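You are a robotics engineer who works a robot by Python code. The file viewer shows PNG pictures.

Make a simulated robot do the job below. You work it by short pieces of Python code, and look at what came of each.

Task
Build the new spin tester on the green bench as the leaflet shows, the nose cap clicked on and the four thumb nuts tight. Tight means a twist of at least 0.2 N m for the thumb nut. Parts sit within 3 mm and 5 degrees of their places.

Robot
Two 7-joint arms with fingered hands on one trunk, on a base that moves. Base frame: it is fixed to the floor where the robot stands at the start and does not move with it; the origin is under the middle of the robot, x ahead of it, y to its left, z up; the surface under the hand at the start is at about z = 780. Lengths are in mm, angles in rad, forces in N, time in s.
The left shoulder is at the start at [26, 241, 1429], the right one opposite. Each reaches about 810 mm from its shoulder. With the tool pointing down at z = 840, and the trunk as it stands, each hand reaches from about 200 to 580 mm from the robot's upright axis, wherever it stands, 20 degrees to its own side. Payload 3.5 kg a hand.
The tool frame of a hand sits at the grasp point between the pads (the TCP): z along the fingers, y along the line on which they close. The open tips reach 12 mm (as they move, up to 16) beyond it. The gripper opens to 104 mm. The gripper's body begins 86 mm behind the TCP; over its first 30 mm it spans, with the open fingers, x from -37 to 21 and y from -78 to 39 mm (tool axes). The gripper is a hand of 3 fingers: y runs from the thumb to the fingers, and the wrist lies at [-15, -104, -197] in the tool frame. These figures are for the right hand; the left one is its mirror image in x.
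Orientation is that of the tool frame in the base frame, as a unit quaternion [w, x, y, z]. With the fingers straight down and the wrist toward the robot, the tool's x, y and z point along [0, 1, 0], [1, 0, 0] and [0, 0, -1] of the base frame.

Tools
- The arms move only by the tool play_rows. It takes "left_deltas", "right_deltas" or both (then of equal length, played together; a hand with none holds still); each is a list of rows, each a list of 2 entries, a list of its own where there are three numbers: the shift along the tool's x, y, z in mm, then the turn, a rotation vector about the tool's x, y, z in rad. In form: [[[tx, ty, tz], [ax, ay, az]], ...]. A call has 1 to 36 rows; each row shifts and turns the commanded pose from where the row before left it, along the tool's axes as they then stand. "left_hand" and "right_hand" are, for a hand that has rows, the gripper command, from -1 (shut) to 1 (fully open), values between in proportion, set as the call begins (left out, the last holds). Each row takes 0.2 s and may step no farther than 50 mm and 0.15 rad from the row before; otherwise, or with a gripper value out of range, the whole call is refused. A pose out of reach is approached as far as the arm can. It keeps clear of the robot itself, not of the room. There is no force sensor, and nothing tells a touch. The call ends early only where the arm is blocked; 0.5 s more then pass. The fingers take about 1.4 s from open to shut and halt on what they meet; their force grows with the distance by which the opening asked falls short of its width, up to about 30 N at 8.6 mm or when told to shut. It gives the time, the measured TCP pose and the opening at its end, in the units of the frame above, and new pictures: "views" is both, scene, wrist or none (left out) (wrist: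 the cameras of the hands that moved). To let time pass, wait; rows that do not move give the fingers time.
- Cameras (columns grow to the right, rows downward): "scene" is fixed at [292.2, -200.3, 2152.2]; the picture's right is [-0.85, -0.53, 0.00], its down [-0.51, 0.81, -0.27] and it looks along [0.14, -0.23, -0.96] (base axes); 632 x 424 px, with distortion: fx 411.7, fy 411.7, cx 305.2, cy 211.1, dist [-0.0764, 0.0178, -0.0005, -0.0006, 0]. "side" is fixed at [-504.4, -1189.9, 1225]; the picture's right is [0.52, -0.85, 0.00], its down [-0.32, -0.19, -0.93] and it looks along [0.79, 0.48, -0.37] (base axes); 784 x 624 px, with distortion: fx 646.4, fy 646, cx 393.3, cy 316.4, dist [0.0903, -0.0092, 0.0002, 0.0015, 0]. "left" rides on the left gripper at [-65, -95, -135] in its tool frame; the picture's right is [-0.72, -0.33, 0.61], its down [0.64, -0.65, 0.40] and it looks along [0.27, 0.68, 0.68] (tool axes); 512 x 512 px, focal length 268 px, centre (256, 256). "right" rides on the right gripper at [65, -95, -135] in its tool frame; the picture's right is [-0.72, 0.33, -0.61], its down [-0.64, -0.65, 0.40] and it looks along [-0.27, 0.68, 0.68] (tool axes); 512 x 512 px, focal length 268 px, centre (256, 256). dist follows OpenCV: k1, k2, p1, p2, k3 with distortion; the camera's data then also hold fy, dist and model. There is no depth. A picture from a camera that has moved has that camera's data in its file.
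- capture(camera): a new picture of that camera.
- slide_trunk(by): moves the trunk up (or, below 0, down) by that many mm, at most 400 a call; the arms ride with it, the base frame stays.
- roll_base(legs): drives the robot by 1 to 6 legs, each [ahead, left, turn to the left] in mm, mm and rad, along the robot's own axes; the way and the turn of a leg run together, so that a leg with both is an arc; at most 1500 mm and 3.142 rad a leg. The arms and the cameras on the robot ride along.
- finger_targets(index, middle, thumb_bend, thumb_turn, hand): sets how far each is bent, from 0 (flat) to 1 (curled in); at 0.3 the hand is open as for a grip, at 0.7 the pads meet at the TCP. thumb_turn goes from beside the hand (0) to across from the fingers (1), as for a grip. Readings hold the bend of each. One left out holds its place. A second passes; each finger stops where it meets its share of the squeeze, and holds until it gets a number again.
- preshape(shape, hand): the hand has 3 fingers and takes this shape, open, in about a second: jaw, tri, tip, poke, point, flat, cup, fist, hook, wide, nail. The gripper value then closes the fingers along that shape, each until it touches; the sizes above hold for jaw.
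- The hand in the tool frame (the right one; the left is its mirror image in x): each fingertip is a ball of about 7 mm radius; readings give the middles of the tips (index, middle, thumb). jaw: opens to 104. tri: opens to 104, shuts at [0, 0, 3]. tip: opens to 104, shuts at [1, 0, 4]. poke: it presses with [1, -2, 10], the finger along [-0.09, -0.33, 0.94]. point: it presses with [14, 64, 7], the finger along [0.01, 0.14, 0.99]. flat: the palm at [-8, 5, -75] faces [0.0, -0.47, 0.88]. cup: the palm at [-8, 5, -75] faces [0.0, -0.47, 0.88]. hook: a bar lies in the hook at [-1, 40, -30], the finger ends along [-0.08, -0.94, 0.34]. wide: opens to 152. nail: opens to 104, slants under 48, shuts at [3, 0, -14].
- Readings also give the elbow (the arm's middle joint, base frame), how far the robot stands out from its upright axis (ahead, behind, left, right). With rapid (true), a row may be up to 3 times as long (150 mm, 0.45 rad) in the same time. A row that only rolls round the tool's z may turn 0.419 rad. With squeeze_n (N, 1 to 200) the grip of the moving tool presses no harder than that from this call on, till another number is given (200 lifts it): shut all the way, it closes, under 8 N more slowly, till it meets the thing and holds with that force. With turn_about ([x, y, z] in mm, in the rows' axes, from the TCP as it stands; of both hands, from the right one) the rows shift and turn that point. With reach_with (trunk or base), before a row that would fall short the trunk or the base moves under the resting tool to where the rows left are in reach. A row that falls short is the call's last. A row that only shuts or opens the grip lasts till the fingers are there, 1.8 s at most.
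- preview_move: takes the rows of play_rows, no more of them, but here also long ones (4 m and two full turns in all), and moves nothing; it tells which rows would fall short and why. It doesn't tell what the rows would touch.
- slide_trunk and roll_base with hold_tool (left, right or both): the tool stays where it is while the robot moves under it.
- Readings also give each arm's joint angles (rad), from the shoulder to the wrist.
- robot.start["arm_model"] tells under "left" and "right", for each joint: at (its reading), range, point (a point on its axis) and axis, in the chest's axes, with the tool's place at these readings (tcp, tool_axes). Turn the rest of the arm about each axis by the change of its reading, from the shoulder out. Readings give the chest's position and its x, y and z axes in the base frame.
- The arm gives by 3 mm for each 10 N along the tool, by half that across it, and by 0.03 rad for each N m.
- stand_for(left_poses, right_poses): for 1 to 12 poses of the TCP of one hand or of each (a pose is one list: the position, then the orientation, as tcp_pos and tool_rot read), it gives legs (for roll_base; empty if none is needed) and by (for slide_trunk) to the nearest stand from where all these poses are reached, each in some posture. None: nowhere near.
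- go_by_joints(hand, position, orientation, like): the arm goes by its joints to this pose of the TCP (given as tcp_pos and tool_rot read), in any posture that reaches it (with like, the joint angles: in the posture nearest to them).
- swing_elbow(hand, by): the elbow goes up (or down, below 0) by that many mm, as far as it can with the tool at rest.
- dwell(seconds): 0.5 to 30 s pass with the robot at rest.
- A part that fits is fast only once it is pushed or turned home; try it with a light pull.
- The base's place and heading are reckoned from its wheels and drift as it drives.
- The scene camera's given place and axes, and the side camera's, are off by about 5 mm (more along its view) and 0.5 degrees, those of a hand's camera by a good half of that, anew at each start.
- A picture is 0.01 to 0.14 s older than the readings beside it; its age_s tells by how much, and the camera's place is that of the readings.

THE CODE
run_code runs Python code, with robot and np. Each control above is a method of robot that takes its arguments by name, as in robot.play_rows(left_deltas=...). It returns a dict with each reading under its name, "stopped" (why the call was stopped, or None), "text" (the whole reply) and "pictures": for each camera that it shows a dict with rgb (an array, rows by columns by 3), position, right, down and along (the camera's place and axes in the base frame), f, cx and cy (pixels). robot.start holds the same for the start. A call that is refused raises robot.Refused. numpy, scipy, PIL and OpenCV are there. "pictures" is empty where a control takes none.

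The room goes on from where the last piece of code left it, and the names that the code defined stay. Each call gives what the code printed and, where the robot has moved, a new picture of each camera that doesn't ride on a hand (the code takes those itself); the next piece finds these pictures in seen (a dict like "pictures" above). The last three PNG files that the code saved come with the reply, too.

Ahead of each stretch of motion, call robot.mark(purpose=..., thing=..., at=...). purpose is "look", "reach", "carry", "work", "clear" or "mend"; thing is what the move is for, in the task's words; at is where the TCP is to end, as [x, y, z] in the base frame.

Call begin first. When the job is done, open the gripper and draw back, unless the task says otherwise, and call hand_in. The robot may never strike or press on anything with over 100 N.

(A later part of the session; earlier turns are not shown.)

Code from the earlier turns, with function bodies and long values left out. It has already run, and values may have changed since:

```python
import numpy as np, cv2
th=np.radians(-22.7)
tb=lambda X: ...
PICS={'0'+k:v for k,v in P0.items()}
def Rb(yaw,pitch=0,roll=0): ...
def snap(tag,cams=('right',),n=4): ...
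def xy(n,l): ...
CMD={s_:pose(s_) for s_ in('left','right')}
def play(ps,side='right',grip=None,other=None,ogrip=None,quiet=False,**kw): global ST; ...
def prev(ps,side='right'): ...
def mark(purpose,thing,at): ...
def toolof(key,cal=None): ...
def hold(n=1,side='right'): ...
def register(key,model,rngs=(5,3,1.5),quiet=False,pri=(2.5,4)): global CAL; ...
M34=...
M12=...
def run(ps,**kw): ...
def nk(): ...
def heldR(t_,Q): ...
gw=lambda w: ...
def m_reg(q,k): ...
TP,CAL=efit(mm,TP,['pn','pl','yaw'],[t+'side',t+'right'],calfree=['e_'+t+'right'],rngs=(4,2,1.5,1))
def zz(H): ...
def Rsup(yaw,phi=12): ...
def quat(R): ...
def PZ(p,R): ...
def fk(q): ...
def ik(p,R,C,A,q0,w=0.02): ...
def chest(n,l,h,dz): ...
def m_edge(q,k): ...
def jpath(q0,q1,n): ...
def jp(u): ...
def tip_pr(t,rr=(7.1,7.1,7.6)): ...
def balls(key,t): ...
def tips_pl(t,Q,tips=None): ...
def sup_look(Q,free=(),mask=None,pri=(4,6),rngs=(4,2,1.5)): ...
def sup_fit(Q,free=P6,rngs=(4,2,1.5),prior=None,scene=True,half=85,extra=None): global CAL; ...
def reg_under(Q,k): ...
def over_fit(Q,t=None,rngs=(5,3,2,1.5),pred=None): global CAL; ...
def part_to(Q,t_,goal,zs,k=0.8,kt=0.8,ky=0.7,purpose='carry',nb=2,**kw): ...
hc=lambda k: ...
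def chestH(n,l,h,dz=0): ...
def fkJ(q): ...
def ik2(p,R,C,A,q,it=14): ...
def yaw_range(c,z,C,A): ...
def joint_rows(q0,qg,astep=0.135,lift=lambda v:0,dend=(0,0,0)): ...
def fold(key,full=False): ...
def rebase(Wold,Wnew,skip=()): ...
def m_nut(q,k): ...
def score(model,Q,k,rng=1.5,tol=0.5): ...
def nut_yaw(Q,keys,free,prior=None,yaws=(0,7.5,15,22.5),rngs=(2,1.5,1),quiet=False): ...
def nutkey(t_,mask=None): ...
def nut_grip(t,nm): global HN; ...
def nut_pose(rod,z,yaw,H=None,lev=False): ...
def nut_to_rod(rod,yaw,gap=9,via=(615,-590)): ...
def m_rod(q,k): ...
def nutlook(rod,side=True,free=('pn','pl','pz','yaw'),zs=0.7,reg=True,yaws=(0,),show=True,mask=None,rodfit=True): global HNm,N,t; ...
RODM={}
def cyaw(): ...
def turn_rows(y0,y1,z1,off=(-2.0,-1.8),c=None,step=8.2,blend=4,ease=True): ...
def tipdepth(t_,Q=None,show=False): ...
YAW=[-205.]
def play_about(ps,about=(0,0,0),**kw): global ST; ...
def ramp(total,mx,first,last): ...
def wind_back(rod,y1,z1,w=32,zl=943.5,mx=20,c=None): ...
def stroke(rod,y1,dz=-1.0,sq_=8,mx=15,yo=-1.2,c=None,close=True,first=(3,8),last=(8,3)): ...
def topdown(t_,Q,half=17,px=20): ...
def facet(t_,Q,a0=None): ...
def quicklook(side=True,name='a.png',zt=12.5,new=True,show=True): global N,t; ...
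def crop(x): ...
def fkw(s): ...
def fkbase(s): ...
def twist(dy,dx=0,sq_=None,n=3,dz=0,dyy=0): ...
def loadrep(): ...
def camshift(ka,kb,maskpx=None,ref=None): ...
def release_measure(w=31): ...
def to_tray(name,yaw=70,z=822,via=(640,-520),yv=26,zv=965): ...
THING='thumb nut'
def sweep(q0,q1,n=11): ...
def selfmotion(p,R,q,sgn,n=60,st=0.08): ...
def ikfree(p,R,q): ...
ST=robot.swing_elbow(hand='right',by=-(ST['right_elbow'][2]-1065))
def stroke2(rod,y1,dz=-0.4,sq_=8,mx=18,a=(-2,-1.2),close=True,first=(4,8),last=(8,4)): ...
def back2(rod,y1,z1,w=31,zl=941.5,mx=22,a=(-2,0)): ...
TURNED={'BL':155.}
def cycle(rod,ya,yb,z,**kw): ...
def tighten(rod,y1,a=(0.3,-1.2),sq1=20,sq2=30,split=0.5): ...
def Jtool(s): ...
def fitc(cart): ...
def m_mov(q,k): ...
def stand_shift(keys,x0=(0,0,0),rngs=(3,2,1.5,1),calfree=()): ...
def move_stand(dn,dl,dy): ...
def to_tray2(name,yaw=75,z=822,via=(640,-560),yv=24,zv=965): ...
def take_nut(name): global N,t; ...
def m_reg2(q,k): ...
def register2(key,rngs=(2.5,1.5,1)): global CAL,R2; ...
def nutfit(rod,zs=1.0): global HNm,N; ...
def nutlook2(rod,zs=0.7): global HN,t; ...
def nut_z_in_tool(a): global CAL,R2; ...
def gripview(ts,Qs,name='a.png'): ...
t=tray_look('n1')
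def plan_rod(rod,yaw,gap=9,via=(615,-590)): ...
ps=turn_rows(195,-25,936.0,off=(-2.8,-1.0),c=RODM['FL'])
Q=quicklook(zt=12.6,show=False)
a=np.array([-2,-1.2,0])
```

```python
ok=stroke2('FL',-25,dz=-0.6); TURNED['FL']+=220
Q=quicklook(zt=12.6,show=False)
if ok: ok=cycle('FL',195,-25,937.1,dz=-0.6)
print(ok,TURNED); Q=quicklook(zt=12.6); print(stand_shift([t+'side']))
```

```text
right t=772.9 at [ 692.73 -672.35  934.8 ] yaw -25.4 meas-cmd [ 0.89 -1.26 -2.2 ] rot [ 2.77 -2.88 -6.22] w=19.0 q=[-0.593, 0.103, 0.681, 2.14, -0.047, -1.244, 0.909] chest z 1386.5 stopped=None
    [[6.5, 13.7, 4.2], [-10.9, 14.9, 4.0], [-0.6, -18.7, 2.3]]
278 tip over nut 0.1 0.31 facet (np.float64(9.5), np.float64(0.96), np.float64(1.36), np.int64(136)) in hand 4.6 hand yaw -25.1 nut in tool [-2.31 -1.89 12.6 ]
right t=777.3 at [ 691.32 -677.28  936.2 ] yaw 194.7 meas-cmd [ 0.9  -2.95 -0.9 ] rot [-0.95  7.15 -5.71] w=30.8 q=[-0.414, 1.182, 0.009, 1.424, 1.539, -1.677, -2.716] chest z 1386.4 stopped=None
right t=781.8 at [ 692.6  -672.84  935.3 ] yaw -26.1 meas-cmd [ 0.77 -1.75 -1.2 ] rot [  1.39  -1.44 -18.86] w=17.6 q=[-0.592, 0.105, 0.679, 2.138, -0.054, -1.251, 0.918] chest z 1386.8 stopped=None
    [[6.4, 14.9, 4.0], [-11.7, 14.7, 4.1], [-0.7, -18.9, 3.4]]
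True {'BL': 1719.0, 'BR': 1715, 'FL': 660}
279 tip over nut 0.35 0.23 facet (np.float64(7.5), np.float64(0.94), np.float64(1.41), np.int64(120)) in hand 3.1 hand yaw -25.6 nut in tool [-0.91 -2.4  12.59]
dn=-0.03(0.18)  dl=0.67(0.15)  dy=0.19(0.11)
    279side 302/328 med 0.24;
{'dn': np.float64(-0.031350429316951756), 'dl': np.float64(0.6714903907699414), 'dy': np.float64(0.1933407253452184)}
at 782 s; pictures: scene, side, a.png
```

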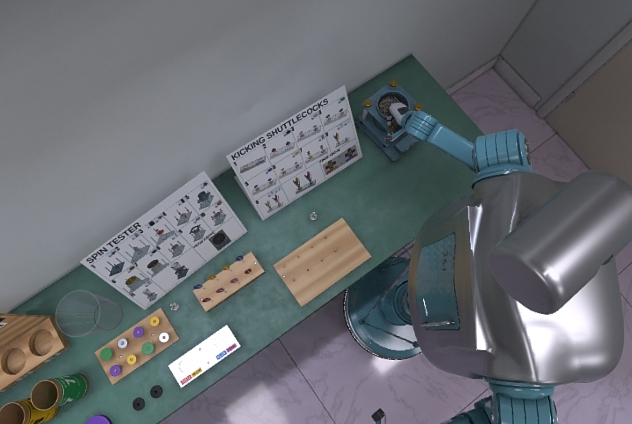

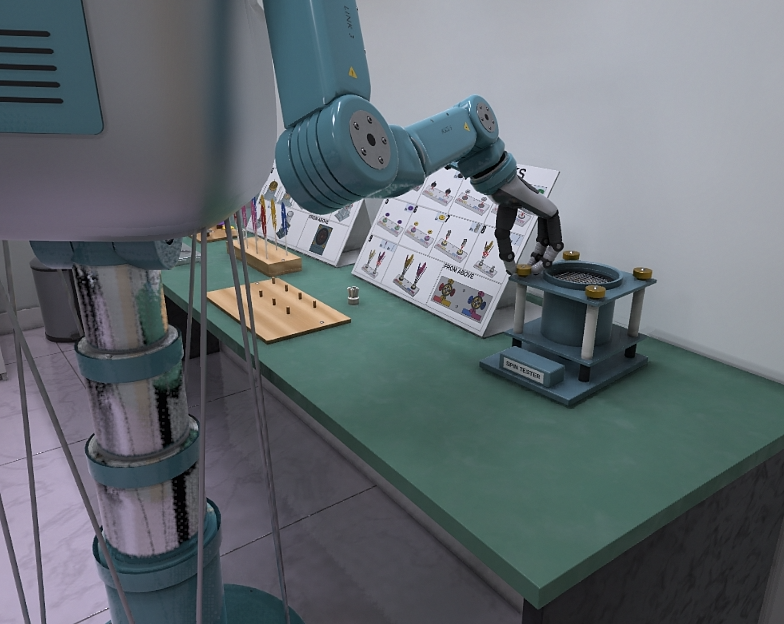

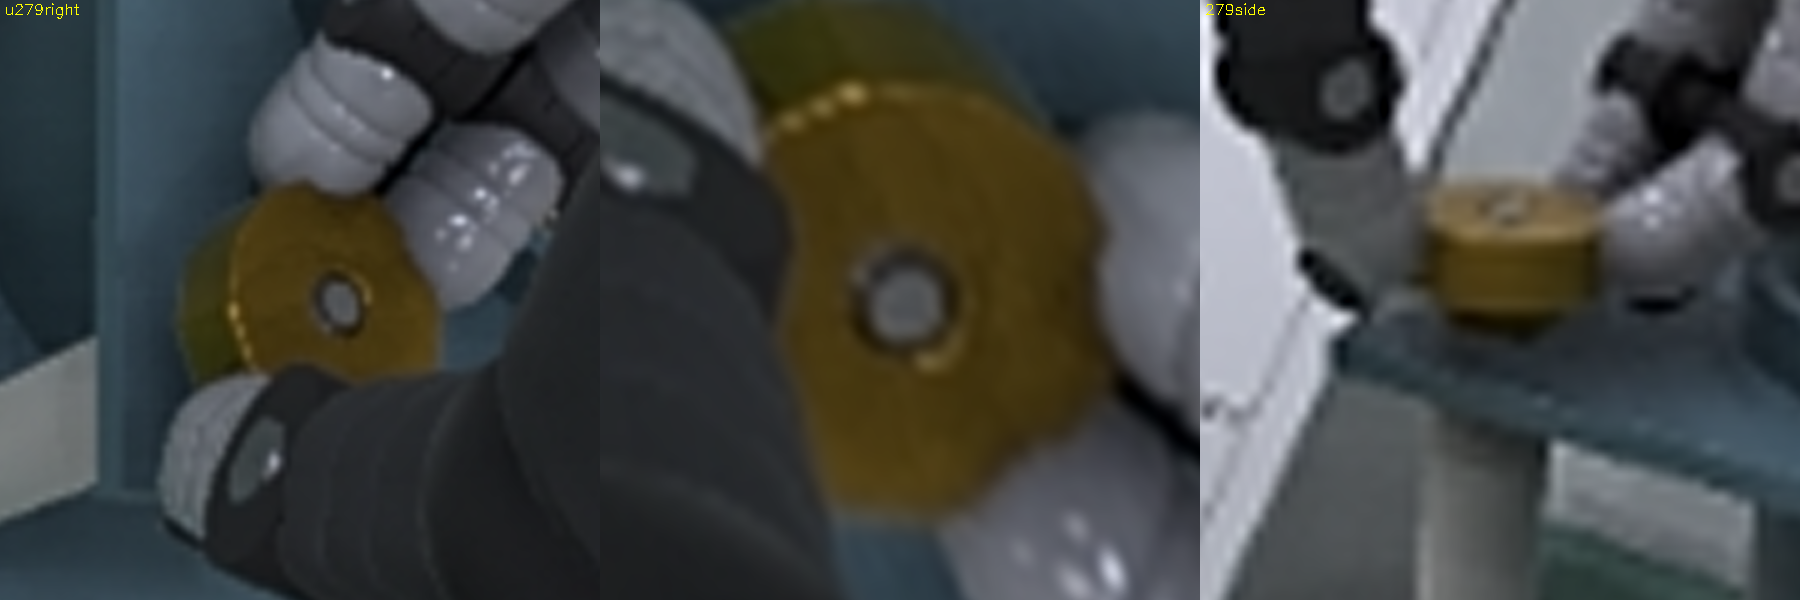

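```python
for z in (936.6,936.1,935.7,935.3):
    ok=cycle('FL',195,-25,z,dz=-0.5)
    Q=quicklook(zt=12.6,show=False)
    if not ok: print('stop'); break
print(ok,TURNED); Q=quicklook(zt=12.6,new=False); print(stand_shift([t+'side']))
```

```text
right t=786.2 at [ 691.63 -678.56  934.2 ] yaw 194.5 meas-cmd [ 1.22 -4.22 -2.4 ] rot [-1.86  9.82 -8.53] w=29.3 q=[-0.398, 1.175, -0.002, 1.412, 1.532, -1.677, -2.719] chest z 1388.1 stopped=None
right t=790.4 at [ 691.11 -672.38  934.5 ] yaw -25.7 meas-cmd [-0.72 -1.29 -1.6 ] rot [  7.04  -1.56 -12.54] w=16.1 q=[-0.599, 0.105, 0.677, 2.14, -0.047, -1.243, 0.92] chest z 1385.4 stopped=None
    [[5.6, 14.2, 3.6], [-11.0, 16.2, 3.1], [1.2, -17.0, 3.4]]
280 tip over nut -0.1 0.12 facet (np.float64(6.0), np.float64(1.08), np.float64(1.69), np.int64(123)) in hand 1.4 hand yaw -25.4 nut in tool [-1.75 -1.34 12.6 ]
right t=794.8 at [ 691.58 -678.69  934.4 ] yaw 194.4 meas-cmd [ 1.16 -4.36 -1.7 ] rot [ -0.03   4.47 -10.04] w=31.1 q=[-0.394, 1.178, -0.016, 1.408, 1.539, -1.667, -2.719] chest z 1389.4 stopped=None
right t=798.9 at [ 692.63 -672.39  934.8 ] yaw -25.7 meas-cmd [ 0.8 -1.3 -0.8] rot [  4.21  -1.5  -12.54] w=16.4 q=[-0.592, 0.108, 0.677, 2.133, -0.045, -1.246, 0.916] chest z 1387.2 stopped=None
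    [[6.1, 12.6, 4.0], [-11.0, 14.9, 4.8], [-1.0, -18.4, 3.3]]
281 tip over nut -2.15 0.02 facet (np.float64(7.0), np.float64(0.85), np.float64(1.33), np.int64(116)) in hand 2.4 hand yaw -25.4 nut in tool [-2.21 -2.75 12.61]
right t=803.3 at [ 692.18 -675.72  934.  ] yaw 194.6 meas-cmd [ 1.77 -1.39 -1.7 ] rot [ 2.65  5.39 -7.22] w=30.1 q=[-0.387, 1.171, -0.01, 1.408, 1.531, -1.677, -2.719] chest z 1387.5 stopped=None
right t=807.8 at [ 691.08 -672.83  932.7 ] yaw -26.0 meas-cmd [-0.75 -1.73 -2.5 ] rot [  7.04  -1.56 -16.99] w=19.0 q=[-0.595, 0.103, 0.679, 2.135, -0.047, -1.243, 0.92] chest z 1386.5 stopped=None
    [[6.8, 16.5, 3.7], [-10.9, 15.5, 3.1], [-0.1, -17.0, 2.8]]
282 tip over nut -2.45 0.3 facet (np.float64(28.5), np.float64(1.08), np.float64(1.42), np.int64(129)) in hand 24.1 hand yaw -25.6 nut in tool [-1.13 -1.1  12.6 ]
right t=812.2 at [ 691.13 -677.36  934.2 ] yaw 194.5 meas-cmd [ 0.72 -3.03 -1.1 ] rot [ 3.52  7.18 -8.53] w=30.1 q=[-0.403, 1.176, 0.002, 1.415, 1.536, -1.672, -2.719] chest z 1386.9 stopped=None
right t=816.3 at [ 691.33 -674.46  932.4 ] yaw -25.6 meas-cmd [-0.5  -3.36 -2.4 ] rot [ 5.77  5.54 -9.96] w=17.3 q=[-0.597, 0.108, 0.679, 2.135, -0.04, -1.25, 0.913] chest z 1386.5 stopped=None
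    [[6.5, 16.1, 4.4], [-11.0, 16.6, 4.0], [-1.9, -16.7, 3.2]]
283 tip over nut -2.15 0.31 facet (np.float64(0.5), np.float64(1.14), np.float64(1.51), np.int64(122)) in hand 25.8 hand yaw -25.3 nut in tool [-0.84 -1.21 12.6 ]
True {'BL': 1719.0, 'BR': 1715, 'FL': 1540}
283 tip over nut -2.2 0.34 facet (np.float64(0.5), np.float64(1.11), np.float64(1.45), np.int64(123)) in hand 25.8 hand yaw -25.3 nut in tool [-0.85 -1.16 12.6 ]
dn=0.01(0.18)  dl=0.71(0.15)  dy=0.19(0.11)
    283side 305/328 med 0.24;
{'dn': np.float64(0.013497212379585788), 'dl': np.float64(0.709490406711037), 'dy': np.float64(0.1865256533122619)}
at 816 s; pictures: scene, side, a.png
```

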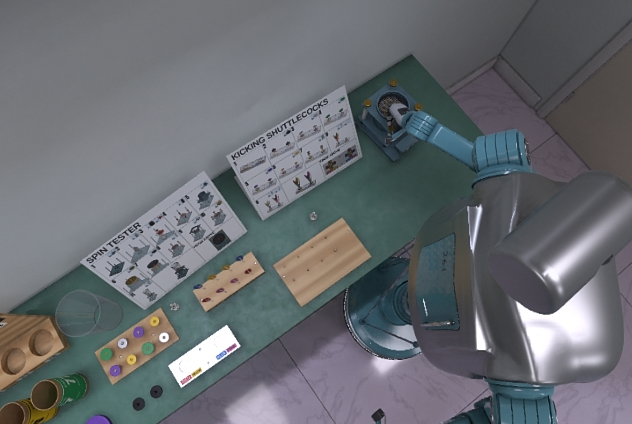

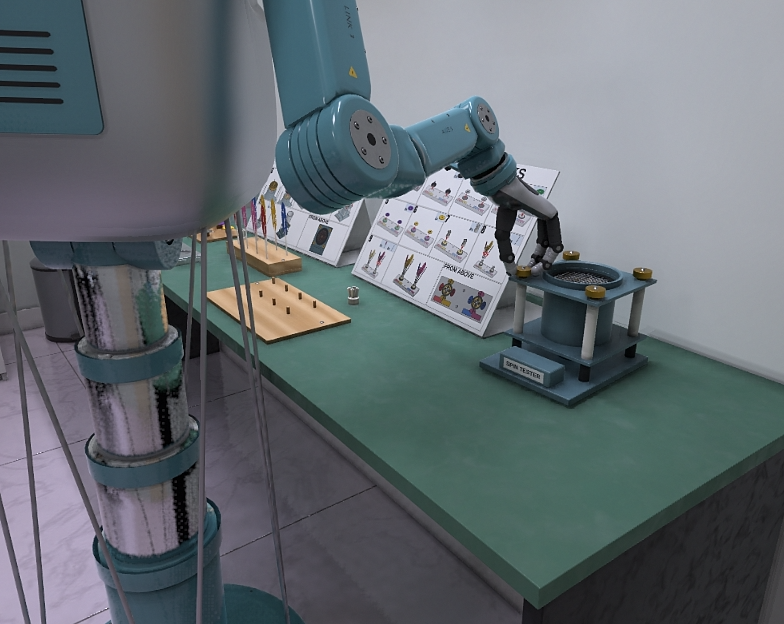

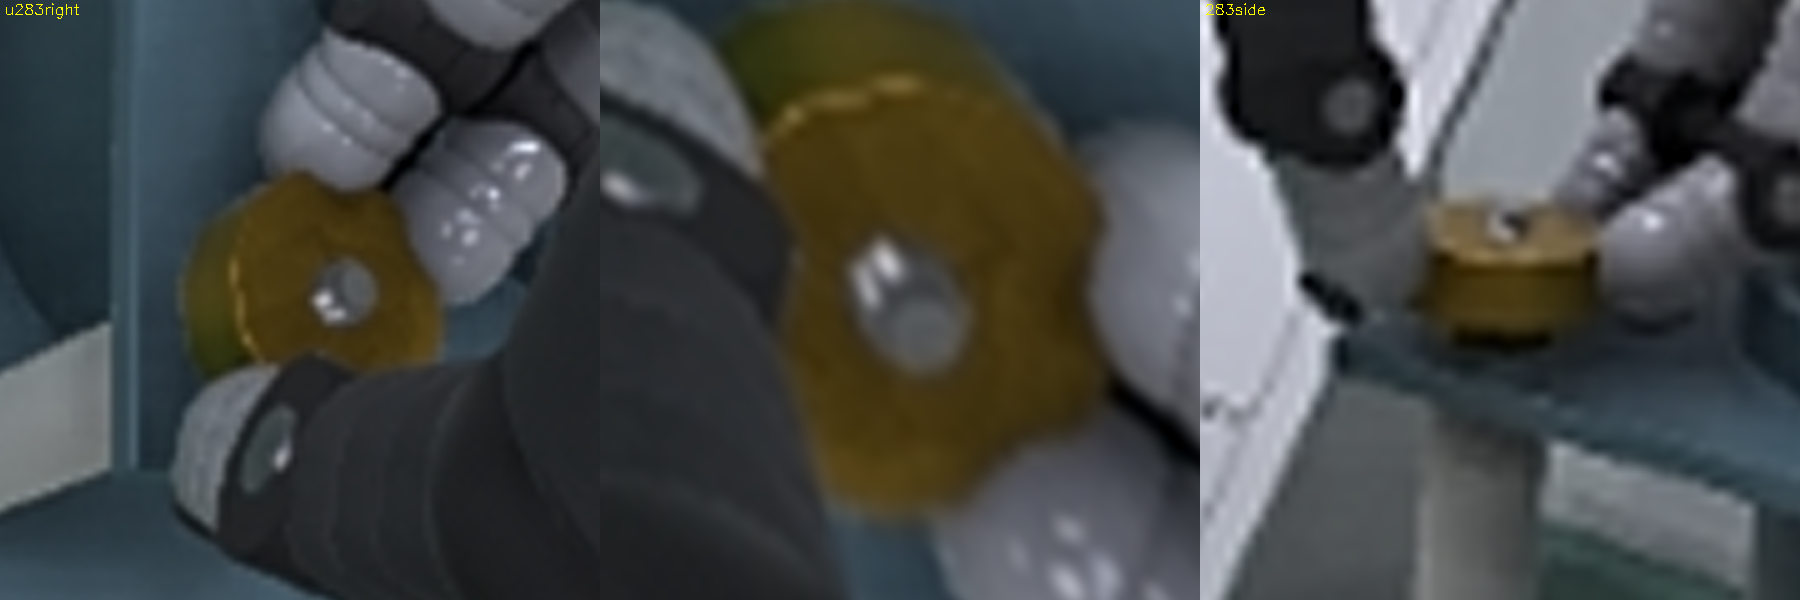

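```python
ok=back2('FL',195,935.4,zl=941.5); Q=quicklook(zt=13,show=False); tA,QA=t,Q
ok=stroke2('FL',125,dz=-0.1,first=(4,8),last=(10,5)); TURNED['FL']+=70; loadrep()
Q=quicklook(zt=13,show=False); gripview([tA,t],[QA,Q])
```

```text
right t=820.9 at [ 691.39 -676.93  933.1 ] yaw 194.7 meas-cmd [ 0.97 -2.59 -2.3 ] rot [ 0.85  6.27 -5.71] w=29.9 q=[-0.389, 1.175, -0.017, 1.405, 1.536, -1.67, -2.721] chest z 1388.6 stopped=None
284 tip over nut 0.95 0.21 facet (np.float64(29.0), np.float64(0.38), np.float64(1.23), np.int64(148)) in hand 14.1 hand yaw 194.9 nut in tool [-1.32 -1.48 12.99]
right t=823.4 at [ 687.95 -675.98  933.4 ] yaw 124.3 meas-cmd [ 0.38 -3.41 -1.9 ] rot [ -0.18   4.47 -12.35] w=19.4 q=[-0.778, 0.927, 0.548, 1.401, 1.824, -1.368, -1.974] chest z 1385.1 stopped=None
    [[5.6, 15.5, 4.4], [-12.0, 15.7, 2.9], [2.5, -17.7, 2.8]]
823.4 fk-cmd (tool) [ 1.  -2.5  2.2] [-3.  1. 13.] tcp-cmd [ 1.6 -3.   1.9] [-2.  4. 12.] [[5.6, 15.5, 4.4], [-12.0, 15.7, 2.9], [2.5, -17.7, 2.8]] [0.65, 0.64, 0.62, 1.0]
285 tip over nut 1.8 0.11 facet (np.float64(18.0), np.float64(0.97), np.float64(1.41), np.int64(121)) in hand 13.2 hand yaw 124.8 nut in tool [-0.66 -2.16 13.  ]
at 823 s; pictures: scene, side, a.png
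```

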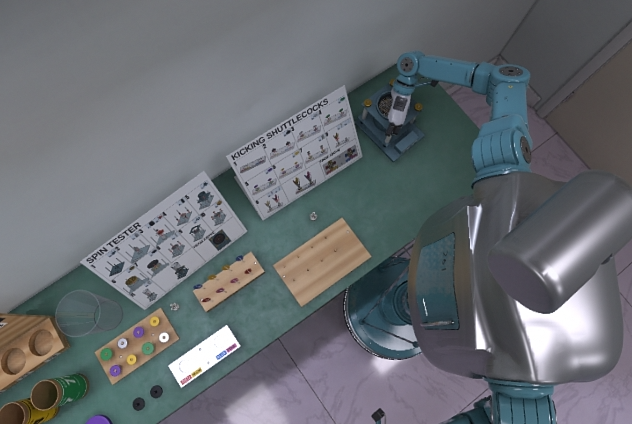

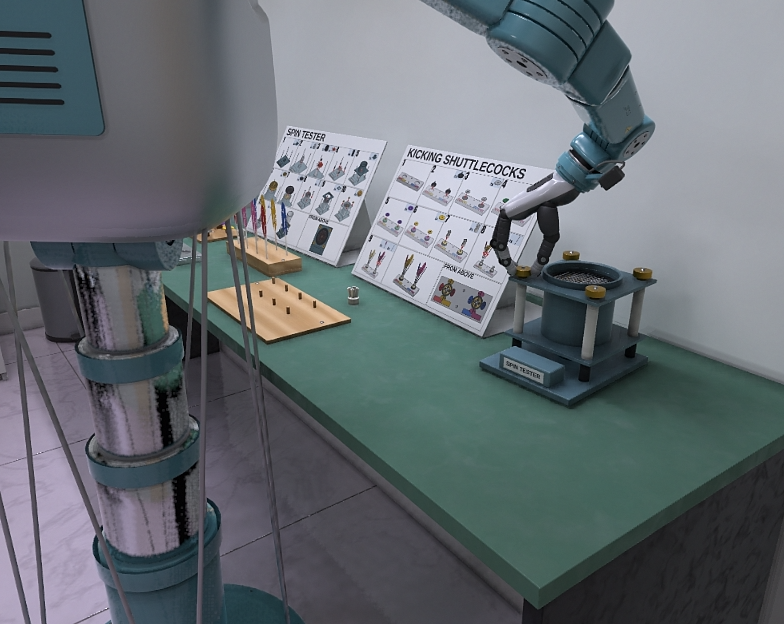

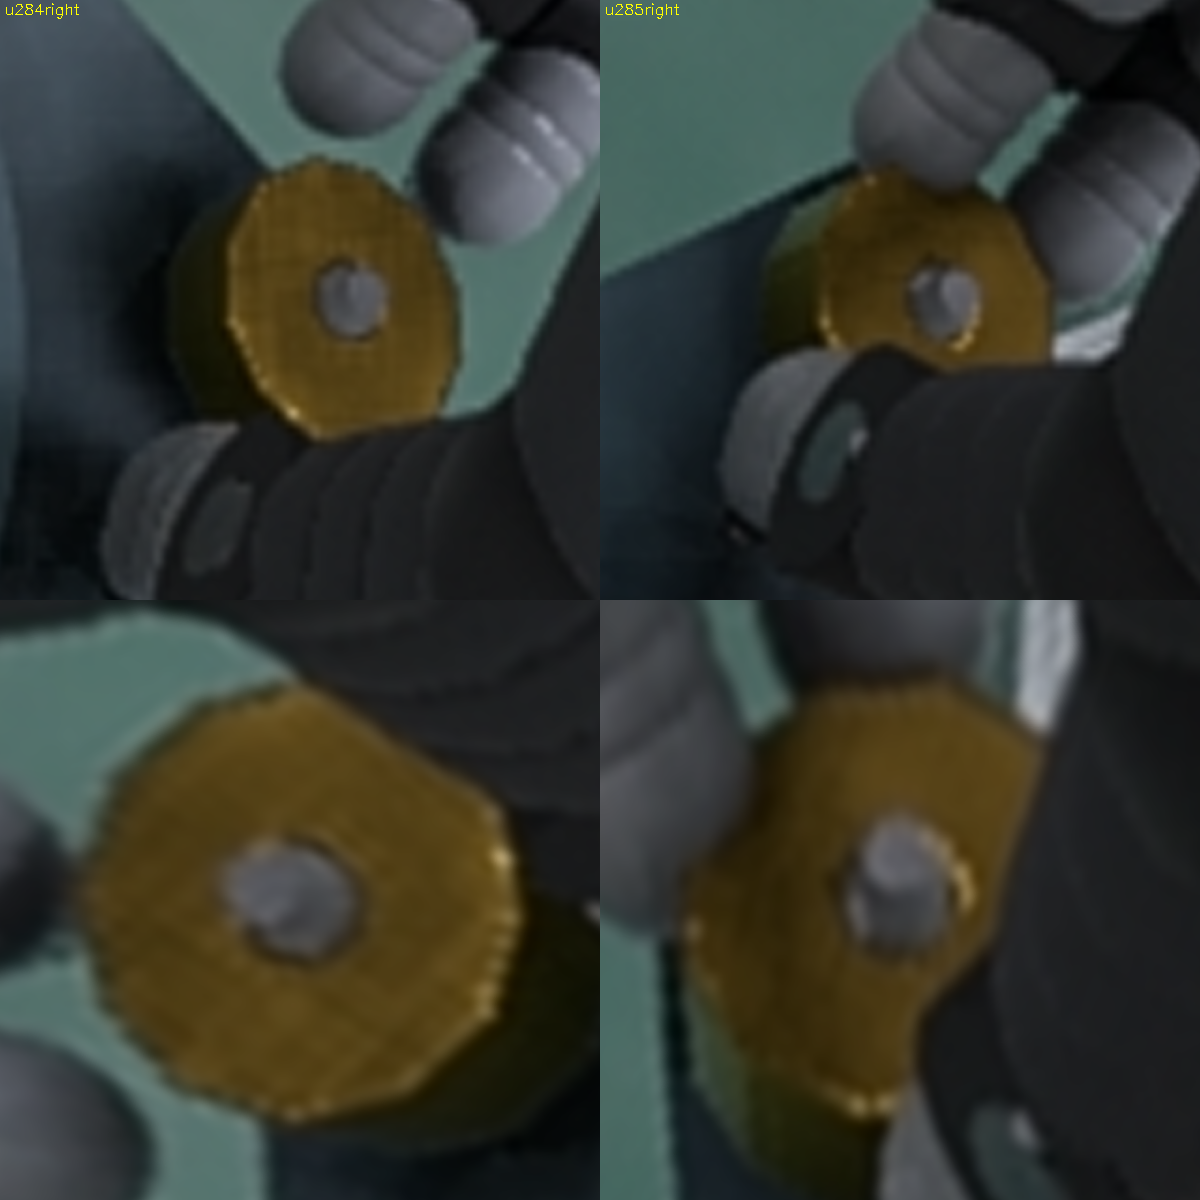

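```python
def inhand(t_,Q):
    T,R=toolof(t_+'right'); y=np.degrees(np.arctan2(R[1,1],R[0,1])-th); f=facet(t_,Q); return (f[0]-y)%30,f
ih0,_=inhand(t,Q); hist=[(t,Q)]
for i in range(5):
    y1=YAW[0]-26
    p0,R0=CMD['right']; a=np.array([-2,-1.2,0]); A0=p0+R0@a
    ps=[(A0-Rb(y)@a,Rb(y)) for y in YAW[0]-np.array([6,16,26])]
    mark('work',THING,ps[-1][0]); play_about(ps,a); YAW[0]=y1; TURNED['FL']+=26; loadrep()
    Q=quicklook(zt=13,show=False); hist.append((t,Q)); ih,f=inhand(t,Q); d=(ih-ih0+8)%30-8; ih0=ih
    ft=np.array(ST['right_fingertips']); gap=ft[:2,1].mean()-ft[2,1]; print('lag',d,'gap',gap)
    if d>5 or gap<29: break
gripview([h[0] for h in hist[-3:]],[h[1] for h in hist[-3:]])
```

```text
right t=824.3 at [ 689.74 -674.8   934.8 ] yaw 98.4 meas-cmd [ 2.   -3.27 -0.5 ] rot [ 3.3   3.02 -9.6 ] w=20.0 q=[-0.885, 0.778, 0.681, 1.531, 1.808, -1.15, -1.637] chest z 1385.6 stopped=None
824.3 fk-cmd (tool) [-0.6 -2.1  1.2] [-6.  1. 10.] tcp-cmd [-1.5 -3.5  0.5] [-4.  2. 10.] [[6.6, 15.6, 3.3], [-11.3, 15.3, 3.7], [-0.1, -18.5, 2.7]] [0.65, 0.65, 0.61, 1.0]
286 tip over nut 1.25 2.08 facet (np.float64(8.0), np.float64(0.95), np.float64(1.28), np.int64(89)) in hand 29.2 hand yaw 98.8 nut in tool [-0.73 -3.42 12.99]
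lag 15.959071103443307 gap 33.95
at 824 s; pictures: scene, side, a.png
```

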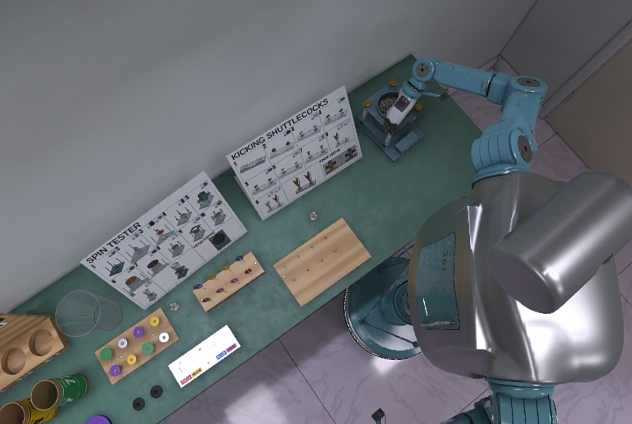

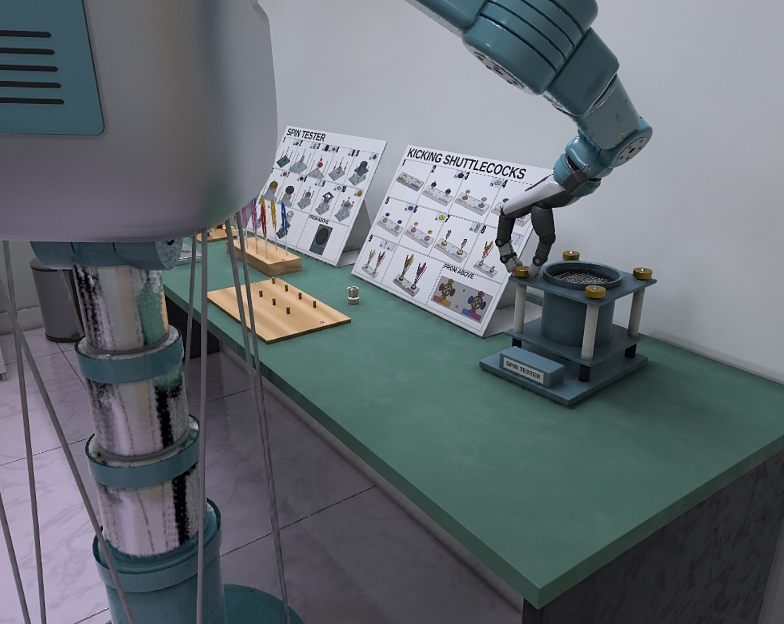

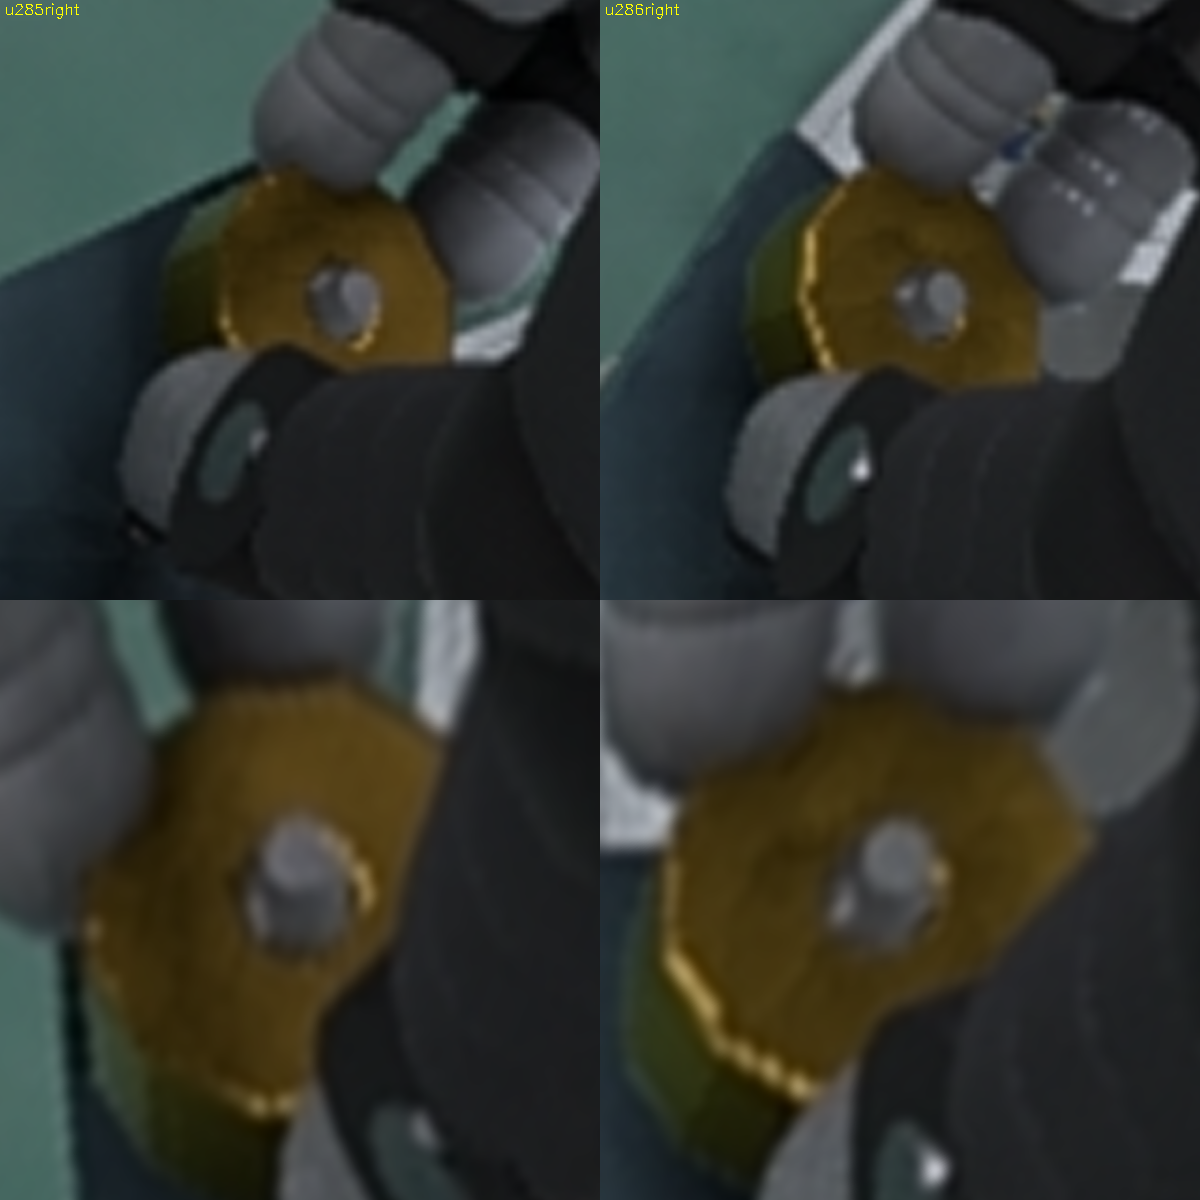

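```python
p0,R0=CMD['right']; d=R0@np.array([-0.3,0,0])
ps=[(p0,R0),(p0+d+[0,0,-2.2],R0)]
mark('reach',THING,ps[-1][0]); run(ps,grip=gw(31),quiet=True); loadrep()
Q=quicklook(zt=13); CAL['e_'+t+'right']=np.zeros(6); register(t+'right',m_reg,rngs=(4,2.5),quiet=True); register2(t+'right'); T,R=toolof(t+'right')
print('TCP over seated nut bottom',T[2]-921.4,'rod in tool',R.T@(np.r_[xy(*RODM['FL']),921.4]-T))
```

```text
825.9 fk-cmd (tool) [-0.3 -0.9  0.9] [-6. -1.  8.] tcp-cmd [-0.  -1.8  0.1] [-6.  3.  8.] [[6.1, 22.9, 3.7], [-10.8, 22.1, 4.0], [0.4, -23.8, 2.7]] [0.58, 0.58, 0.59, 1.0]
287 tip over nut 1.4 0.84 facet (np.float64(17.0), np.float64(1.01), np.float64(1.49), np.int64(134)) in hand 8.0 hand yaw 99.0 nut in tool [-1.   -3.01 12.99]
tdn=-0.90(0.23)  tdl=0.49(0.28)  tdy=0.11(0.21)  dw=0.02(0.12)  dr=0.02(0.08)
    287right 104/304 med 0.13;
e [ 0.64  0.61  0.46 -1.32  3.78  1.  ] tcp [ 687.07 -671.03  936.76]
TCP over seated nut bottom 15.363027977240904 rod in tool [-2.64 -1.86 15.35]
at 826 s; pictures: scene, side, a.png
```

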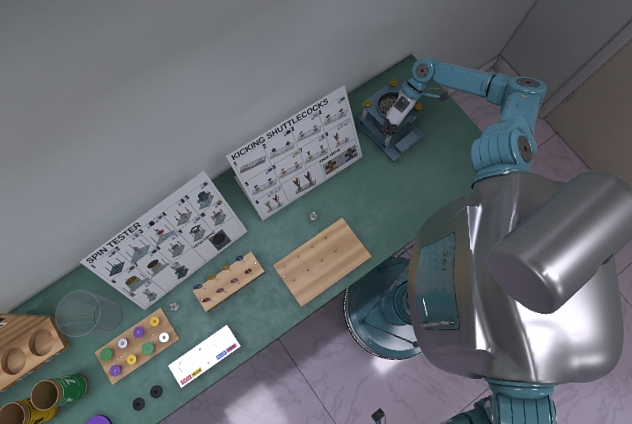

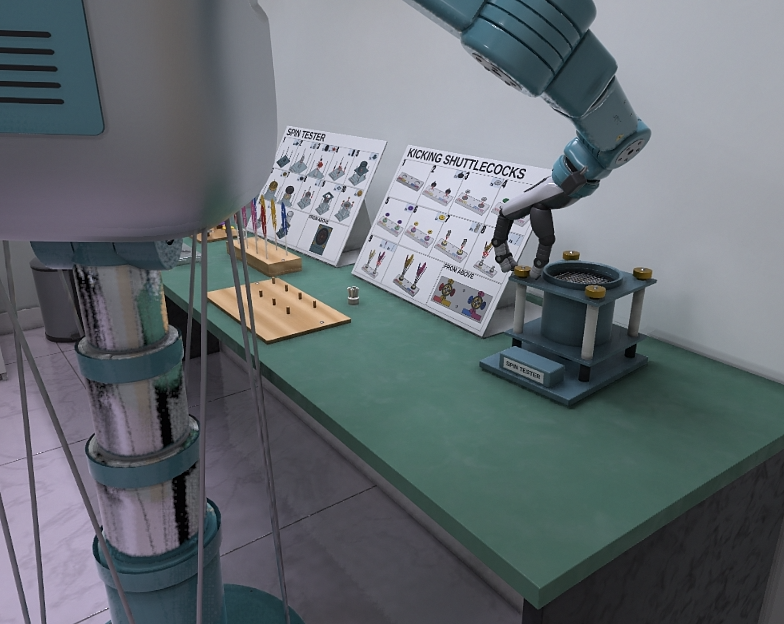

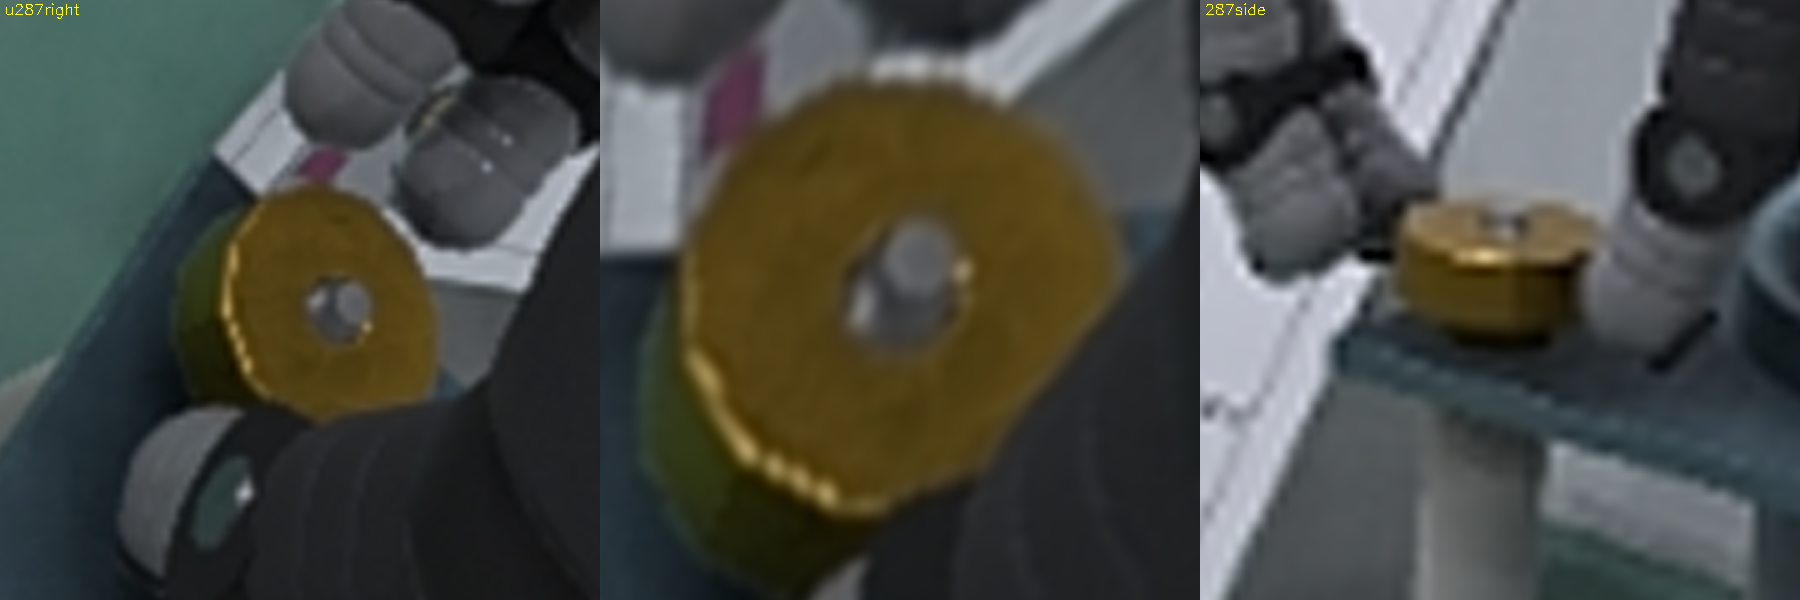

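```python
p0,R0=CMD['right']; d=R0@np.array([-2.0,-0.7,0])
ps=[(p0+d+[0,0,-2.8],R0)]
mark('reach',THING,ps[-1][0]); run(ps,quiet=True); loadrep()
def where():
    CAL['e_'+t+'right']=np.zeros(6); register(t+'right',m_reg,rngs=(4,2.5),quiet=True); register2(t+'right'); T,R=toolof(t+'right')
    zt=T[2]-921.4; Q=quicklook(zt=zt,new=False,show=False); return Q
t=nk(); snap(t,('right','side'),4); PICS[t+'right']['mask']=M34|M12; Q=where(); c=heldR(t,Q)[0]
if abs(c[0]+0.2)<1.3 and abs(c[1]+1)<1.8 and 11.8<c[2]<14.3:
    mark('work',THING,CMD['right'][0]); play(hold(1),grip=-1,squeeze_n=15,quiet=True); loadrep(); tA,QA=t,Q; Q=quicklook(zt=c[2],show=False); gripview([tA,t],[QA,Q])
```

```text
826.6 fk-cmd (tool) [-0.2 -1.8  0.6] [-3.  1.  9.] tcp-cmd [-0.6 -3.  -0.4] [-6.  3. 10.] [[6.1, 22.9, 3.7], [-11.4, 23.0, 4.4], [1.5, -24.4, 3.1]] [0.58, 0.58, 0.59, 1.0]
tdn=-1.15(0.24)  tdl=0.33(0.29)  tdy=0.24(0.23)  dw=0.06(0.12)  dr=-0.04(0.08)
    288right 103/304 med 0.19;
e [ 2.28  0.6   0.62 -1.06  2.39  1.92] tcp [ 689.72 -671.81  934.55]
288 tip over nut 0.95 1.2 facet (np.float64(19.0), np.float64(1.26), np.float64(1.61), np.int64(164)) in hand 10.0 hand yaw 99.0 nut in tool [ 0.5  -0.1  13.15]
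828.0 fk-cmd (tool) [-4.  -1.6  0.3] [-3. -0.  8.] tcp-cmd [-3.1 -2.3 -0.9] [-6.  1. 10.] [[7.1, 11.9, 3.8], [-10.4, 5.9, 3.4], [-1.1, -17.2, 2.7]] [0.66, 0.7, 0.65, 1.0]
289 tip over nut -0.9 5.95 facet (np.float64(3.0), np.float64(0.59), np.float64(1.07), np.int64(31)) in hand 24.1 hand yaw 98.9 nut in tool [-2.31 -1.52 13.15]
at 828 s; pictures: scene, side, a.png
```

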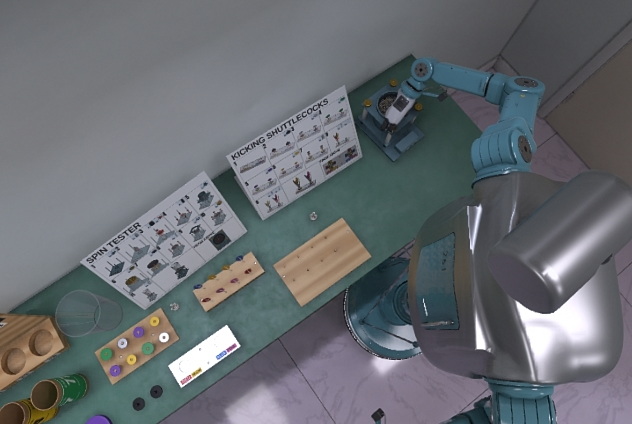

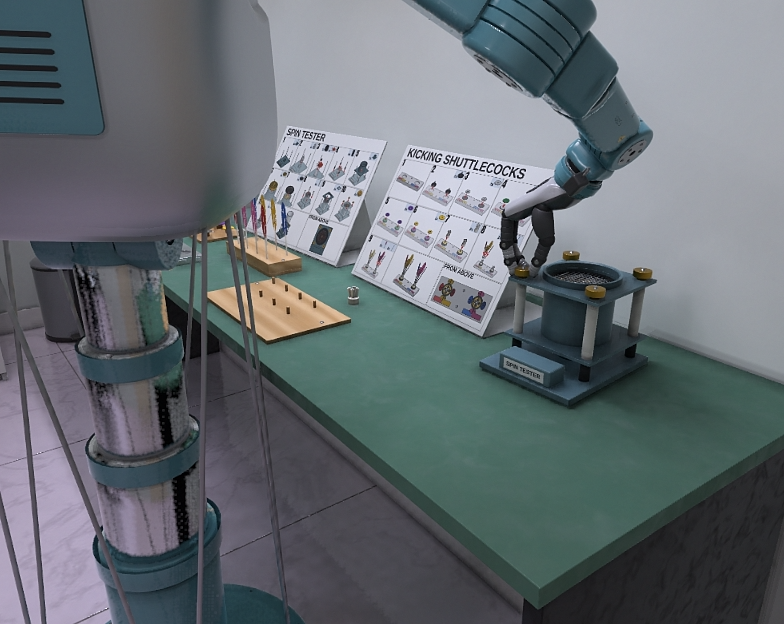

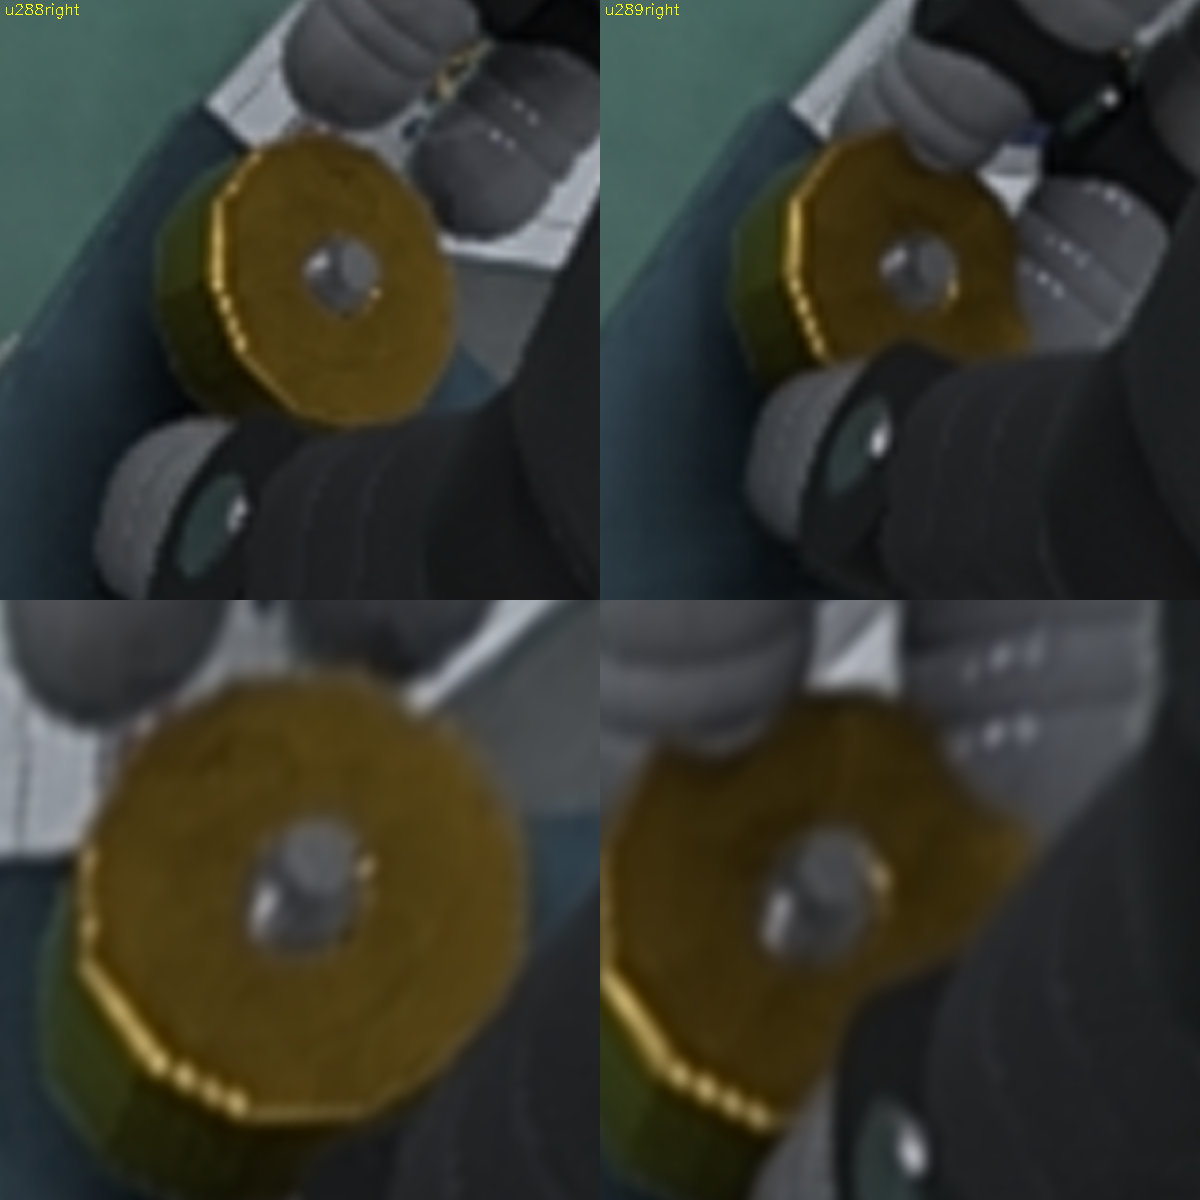

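```python
p0,R0=CMD['right']; d=R0@np.array([1.2,0.6,0])
ps=[(p0,R0),(p0+d+[0,0,1.3],R0)]
mark('mend',THING,ps[-1][0]); run(ps,grip=gw(31),quiet=True); loadrep()
t=nk(); snap(t,('right','side'),4); PICS[t+'right']['mask']=M34|M12; Q=where(); print(stand_shift([t+'side'])); gripview([t],[Q])
```

```text
830.0 fk-cmd (tool) [-2.3 -2.7  2. ] [ 1.  2. 10.] tcp-cmd [-0.3 -2.2  1.7] [ 2.  4. 12.] [[5.4, 21.8, 4.2], [-11.3, 23.1, 4.3], [0.3, -23.8, 3.2]] [0.58, 0.58, 0.58, 1.0]
tdn=-1.81(0.23)  tdl=-0.12(0.28)  tdy=0.09(0.20)  dw=0.83(0.12)  dr=-0.03(0.09)
    290right 109/304 med 0.18;
e [-0.37  0.94  2.08 -2.05 -4.56  4.46] tcp [ 688.26 -671.67  933.36]
290 tip over nut 1.55 0.31 facet (np.float64(21.5), np.float64(1.11), np.float64(1.6), np.int64(162)) in hand 12.6 hand yaw 98.9 nut in tool [-0.5  -0.93 11.96]
dn=-0.17(0.18)  dl=0.56(0.15)  dy=0.07(0.11)
    290side 304/328 med 0.23;
{'dn': np.float64(-0.17016243705970513), 'dl': np.float64(0.5591603375209204), 'dy': np.float64(0.07420163437652239)}
at 830 s; pictures: scene, side, a.png
```

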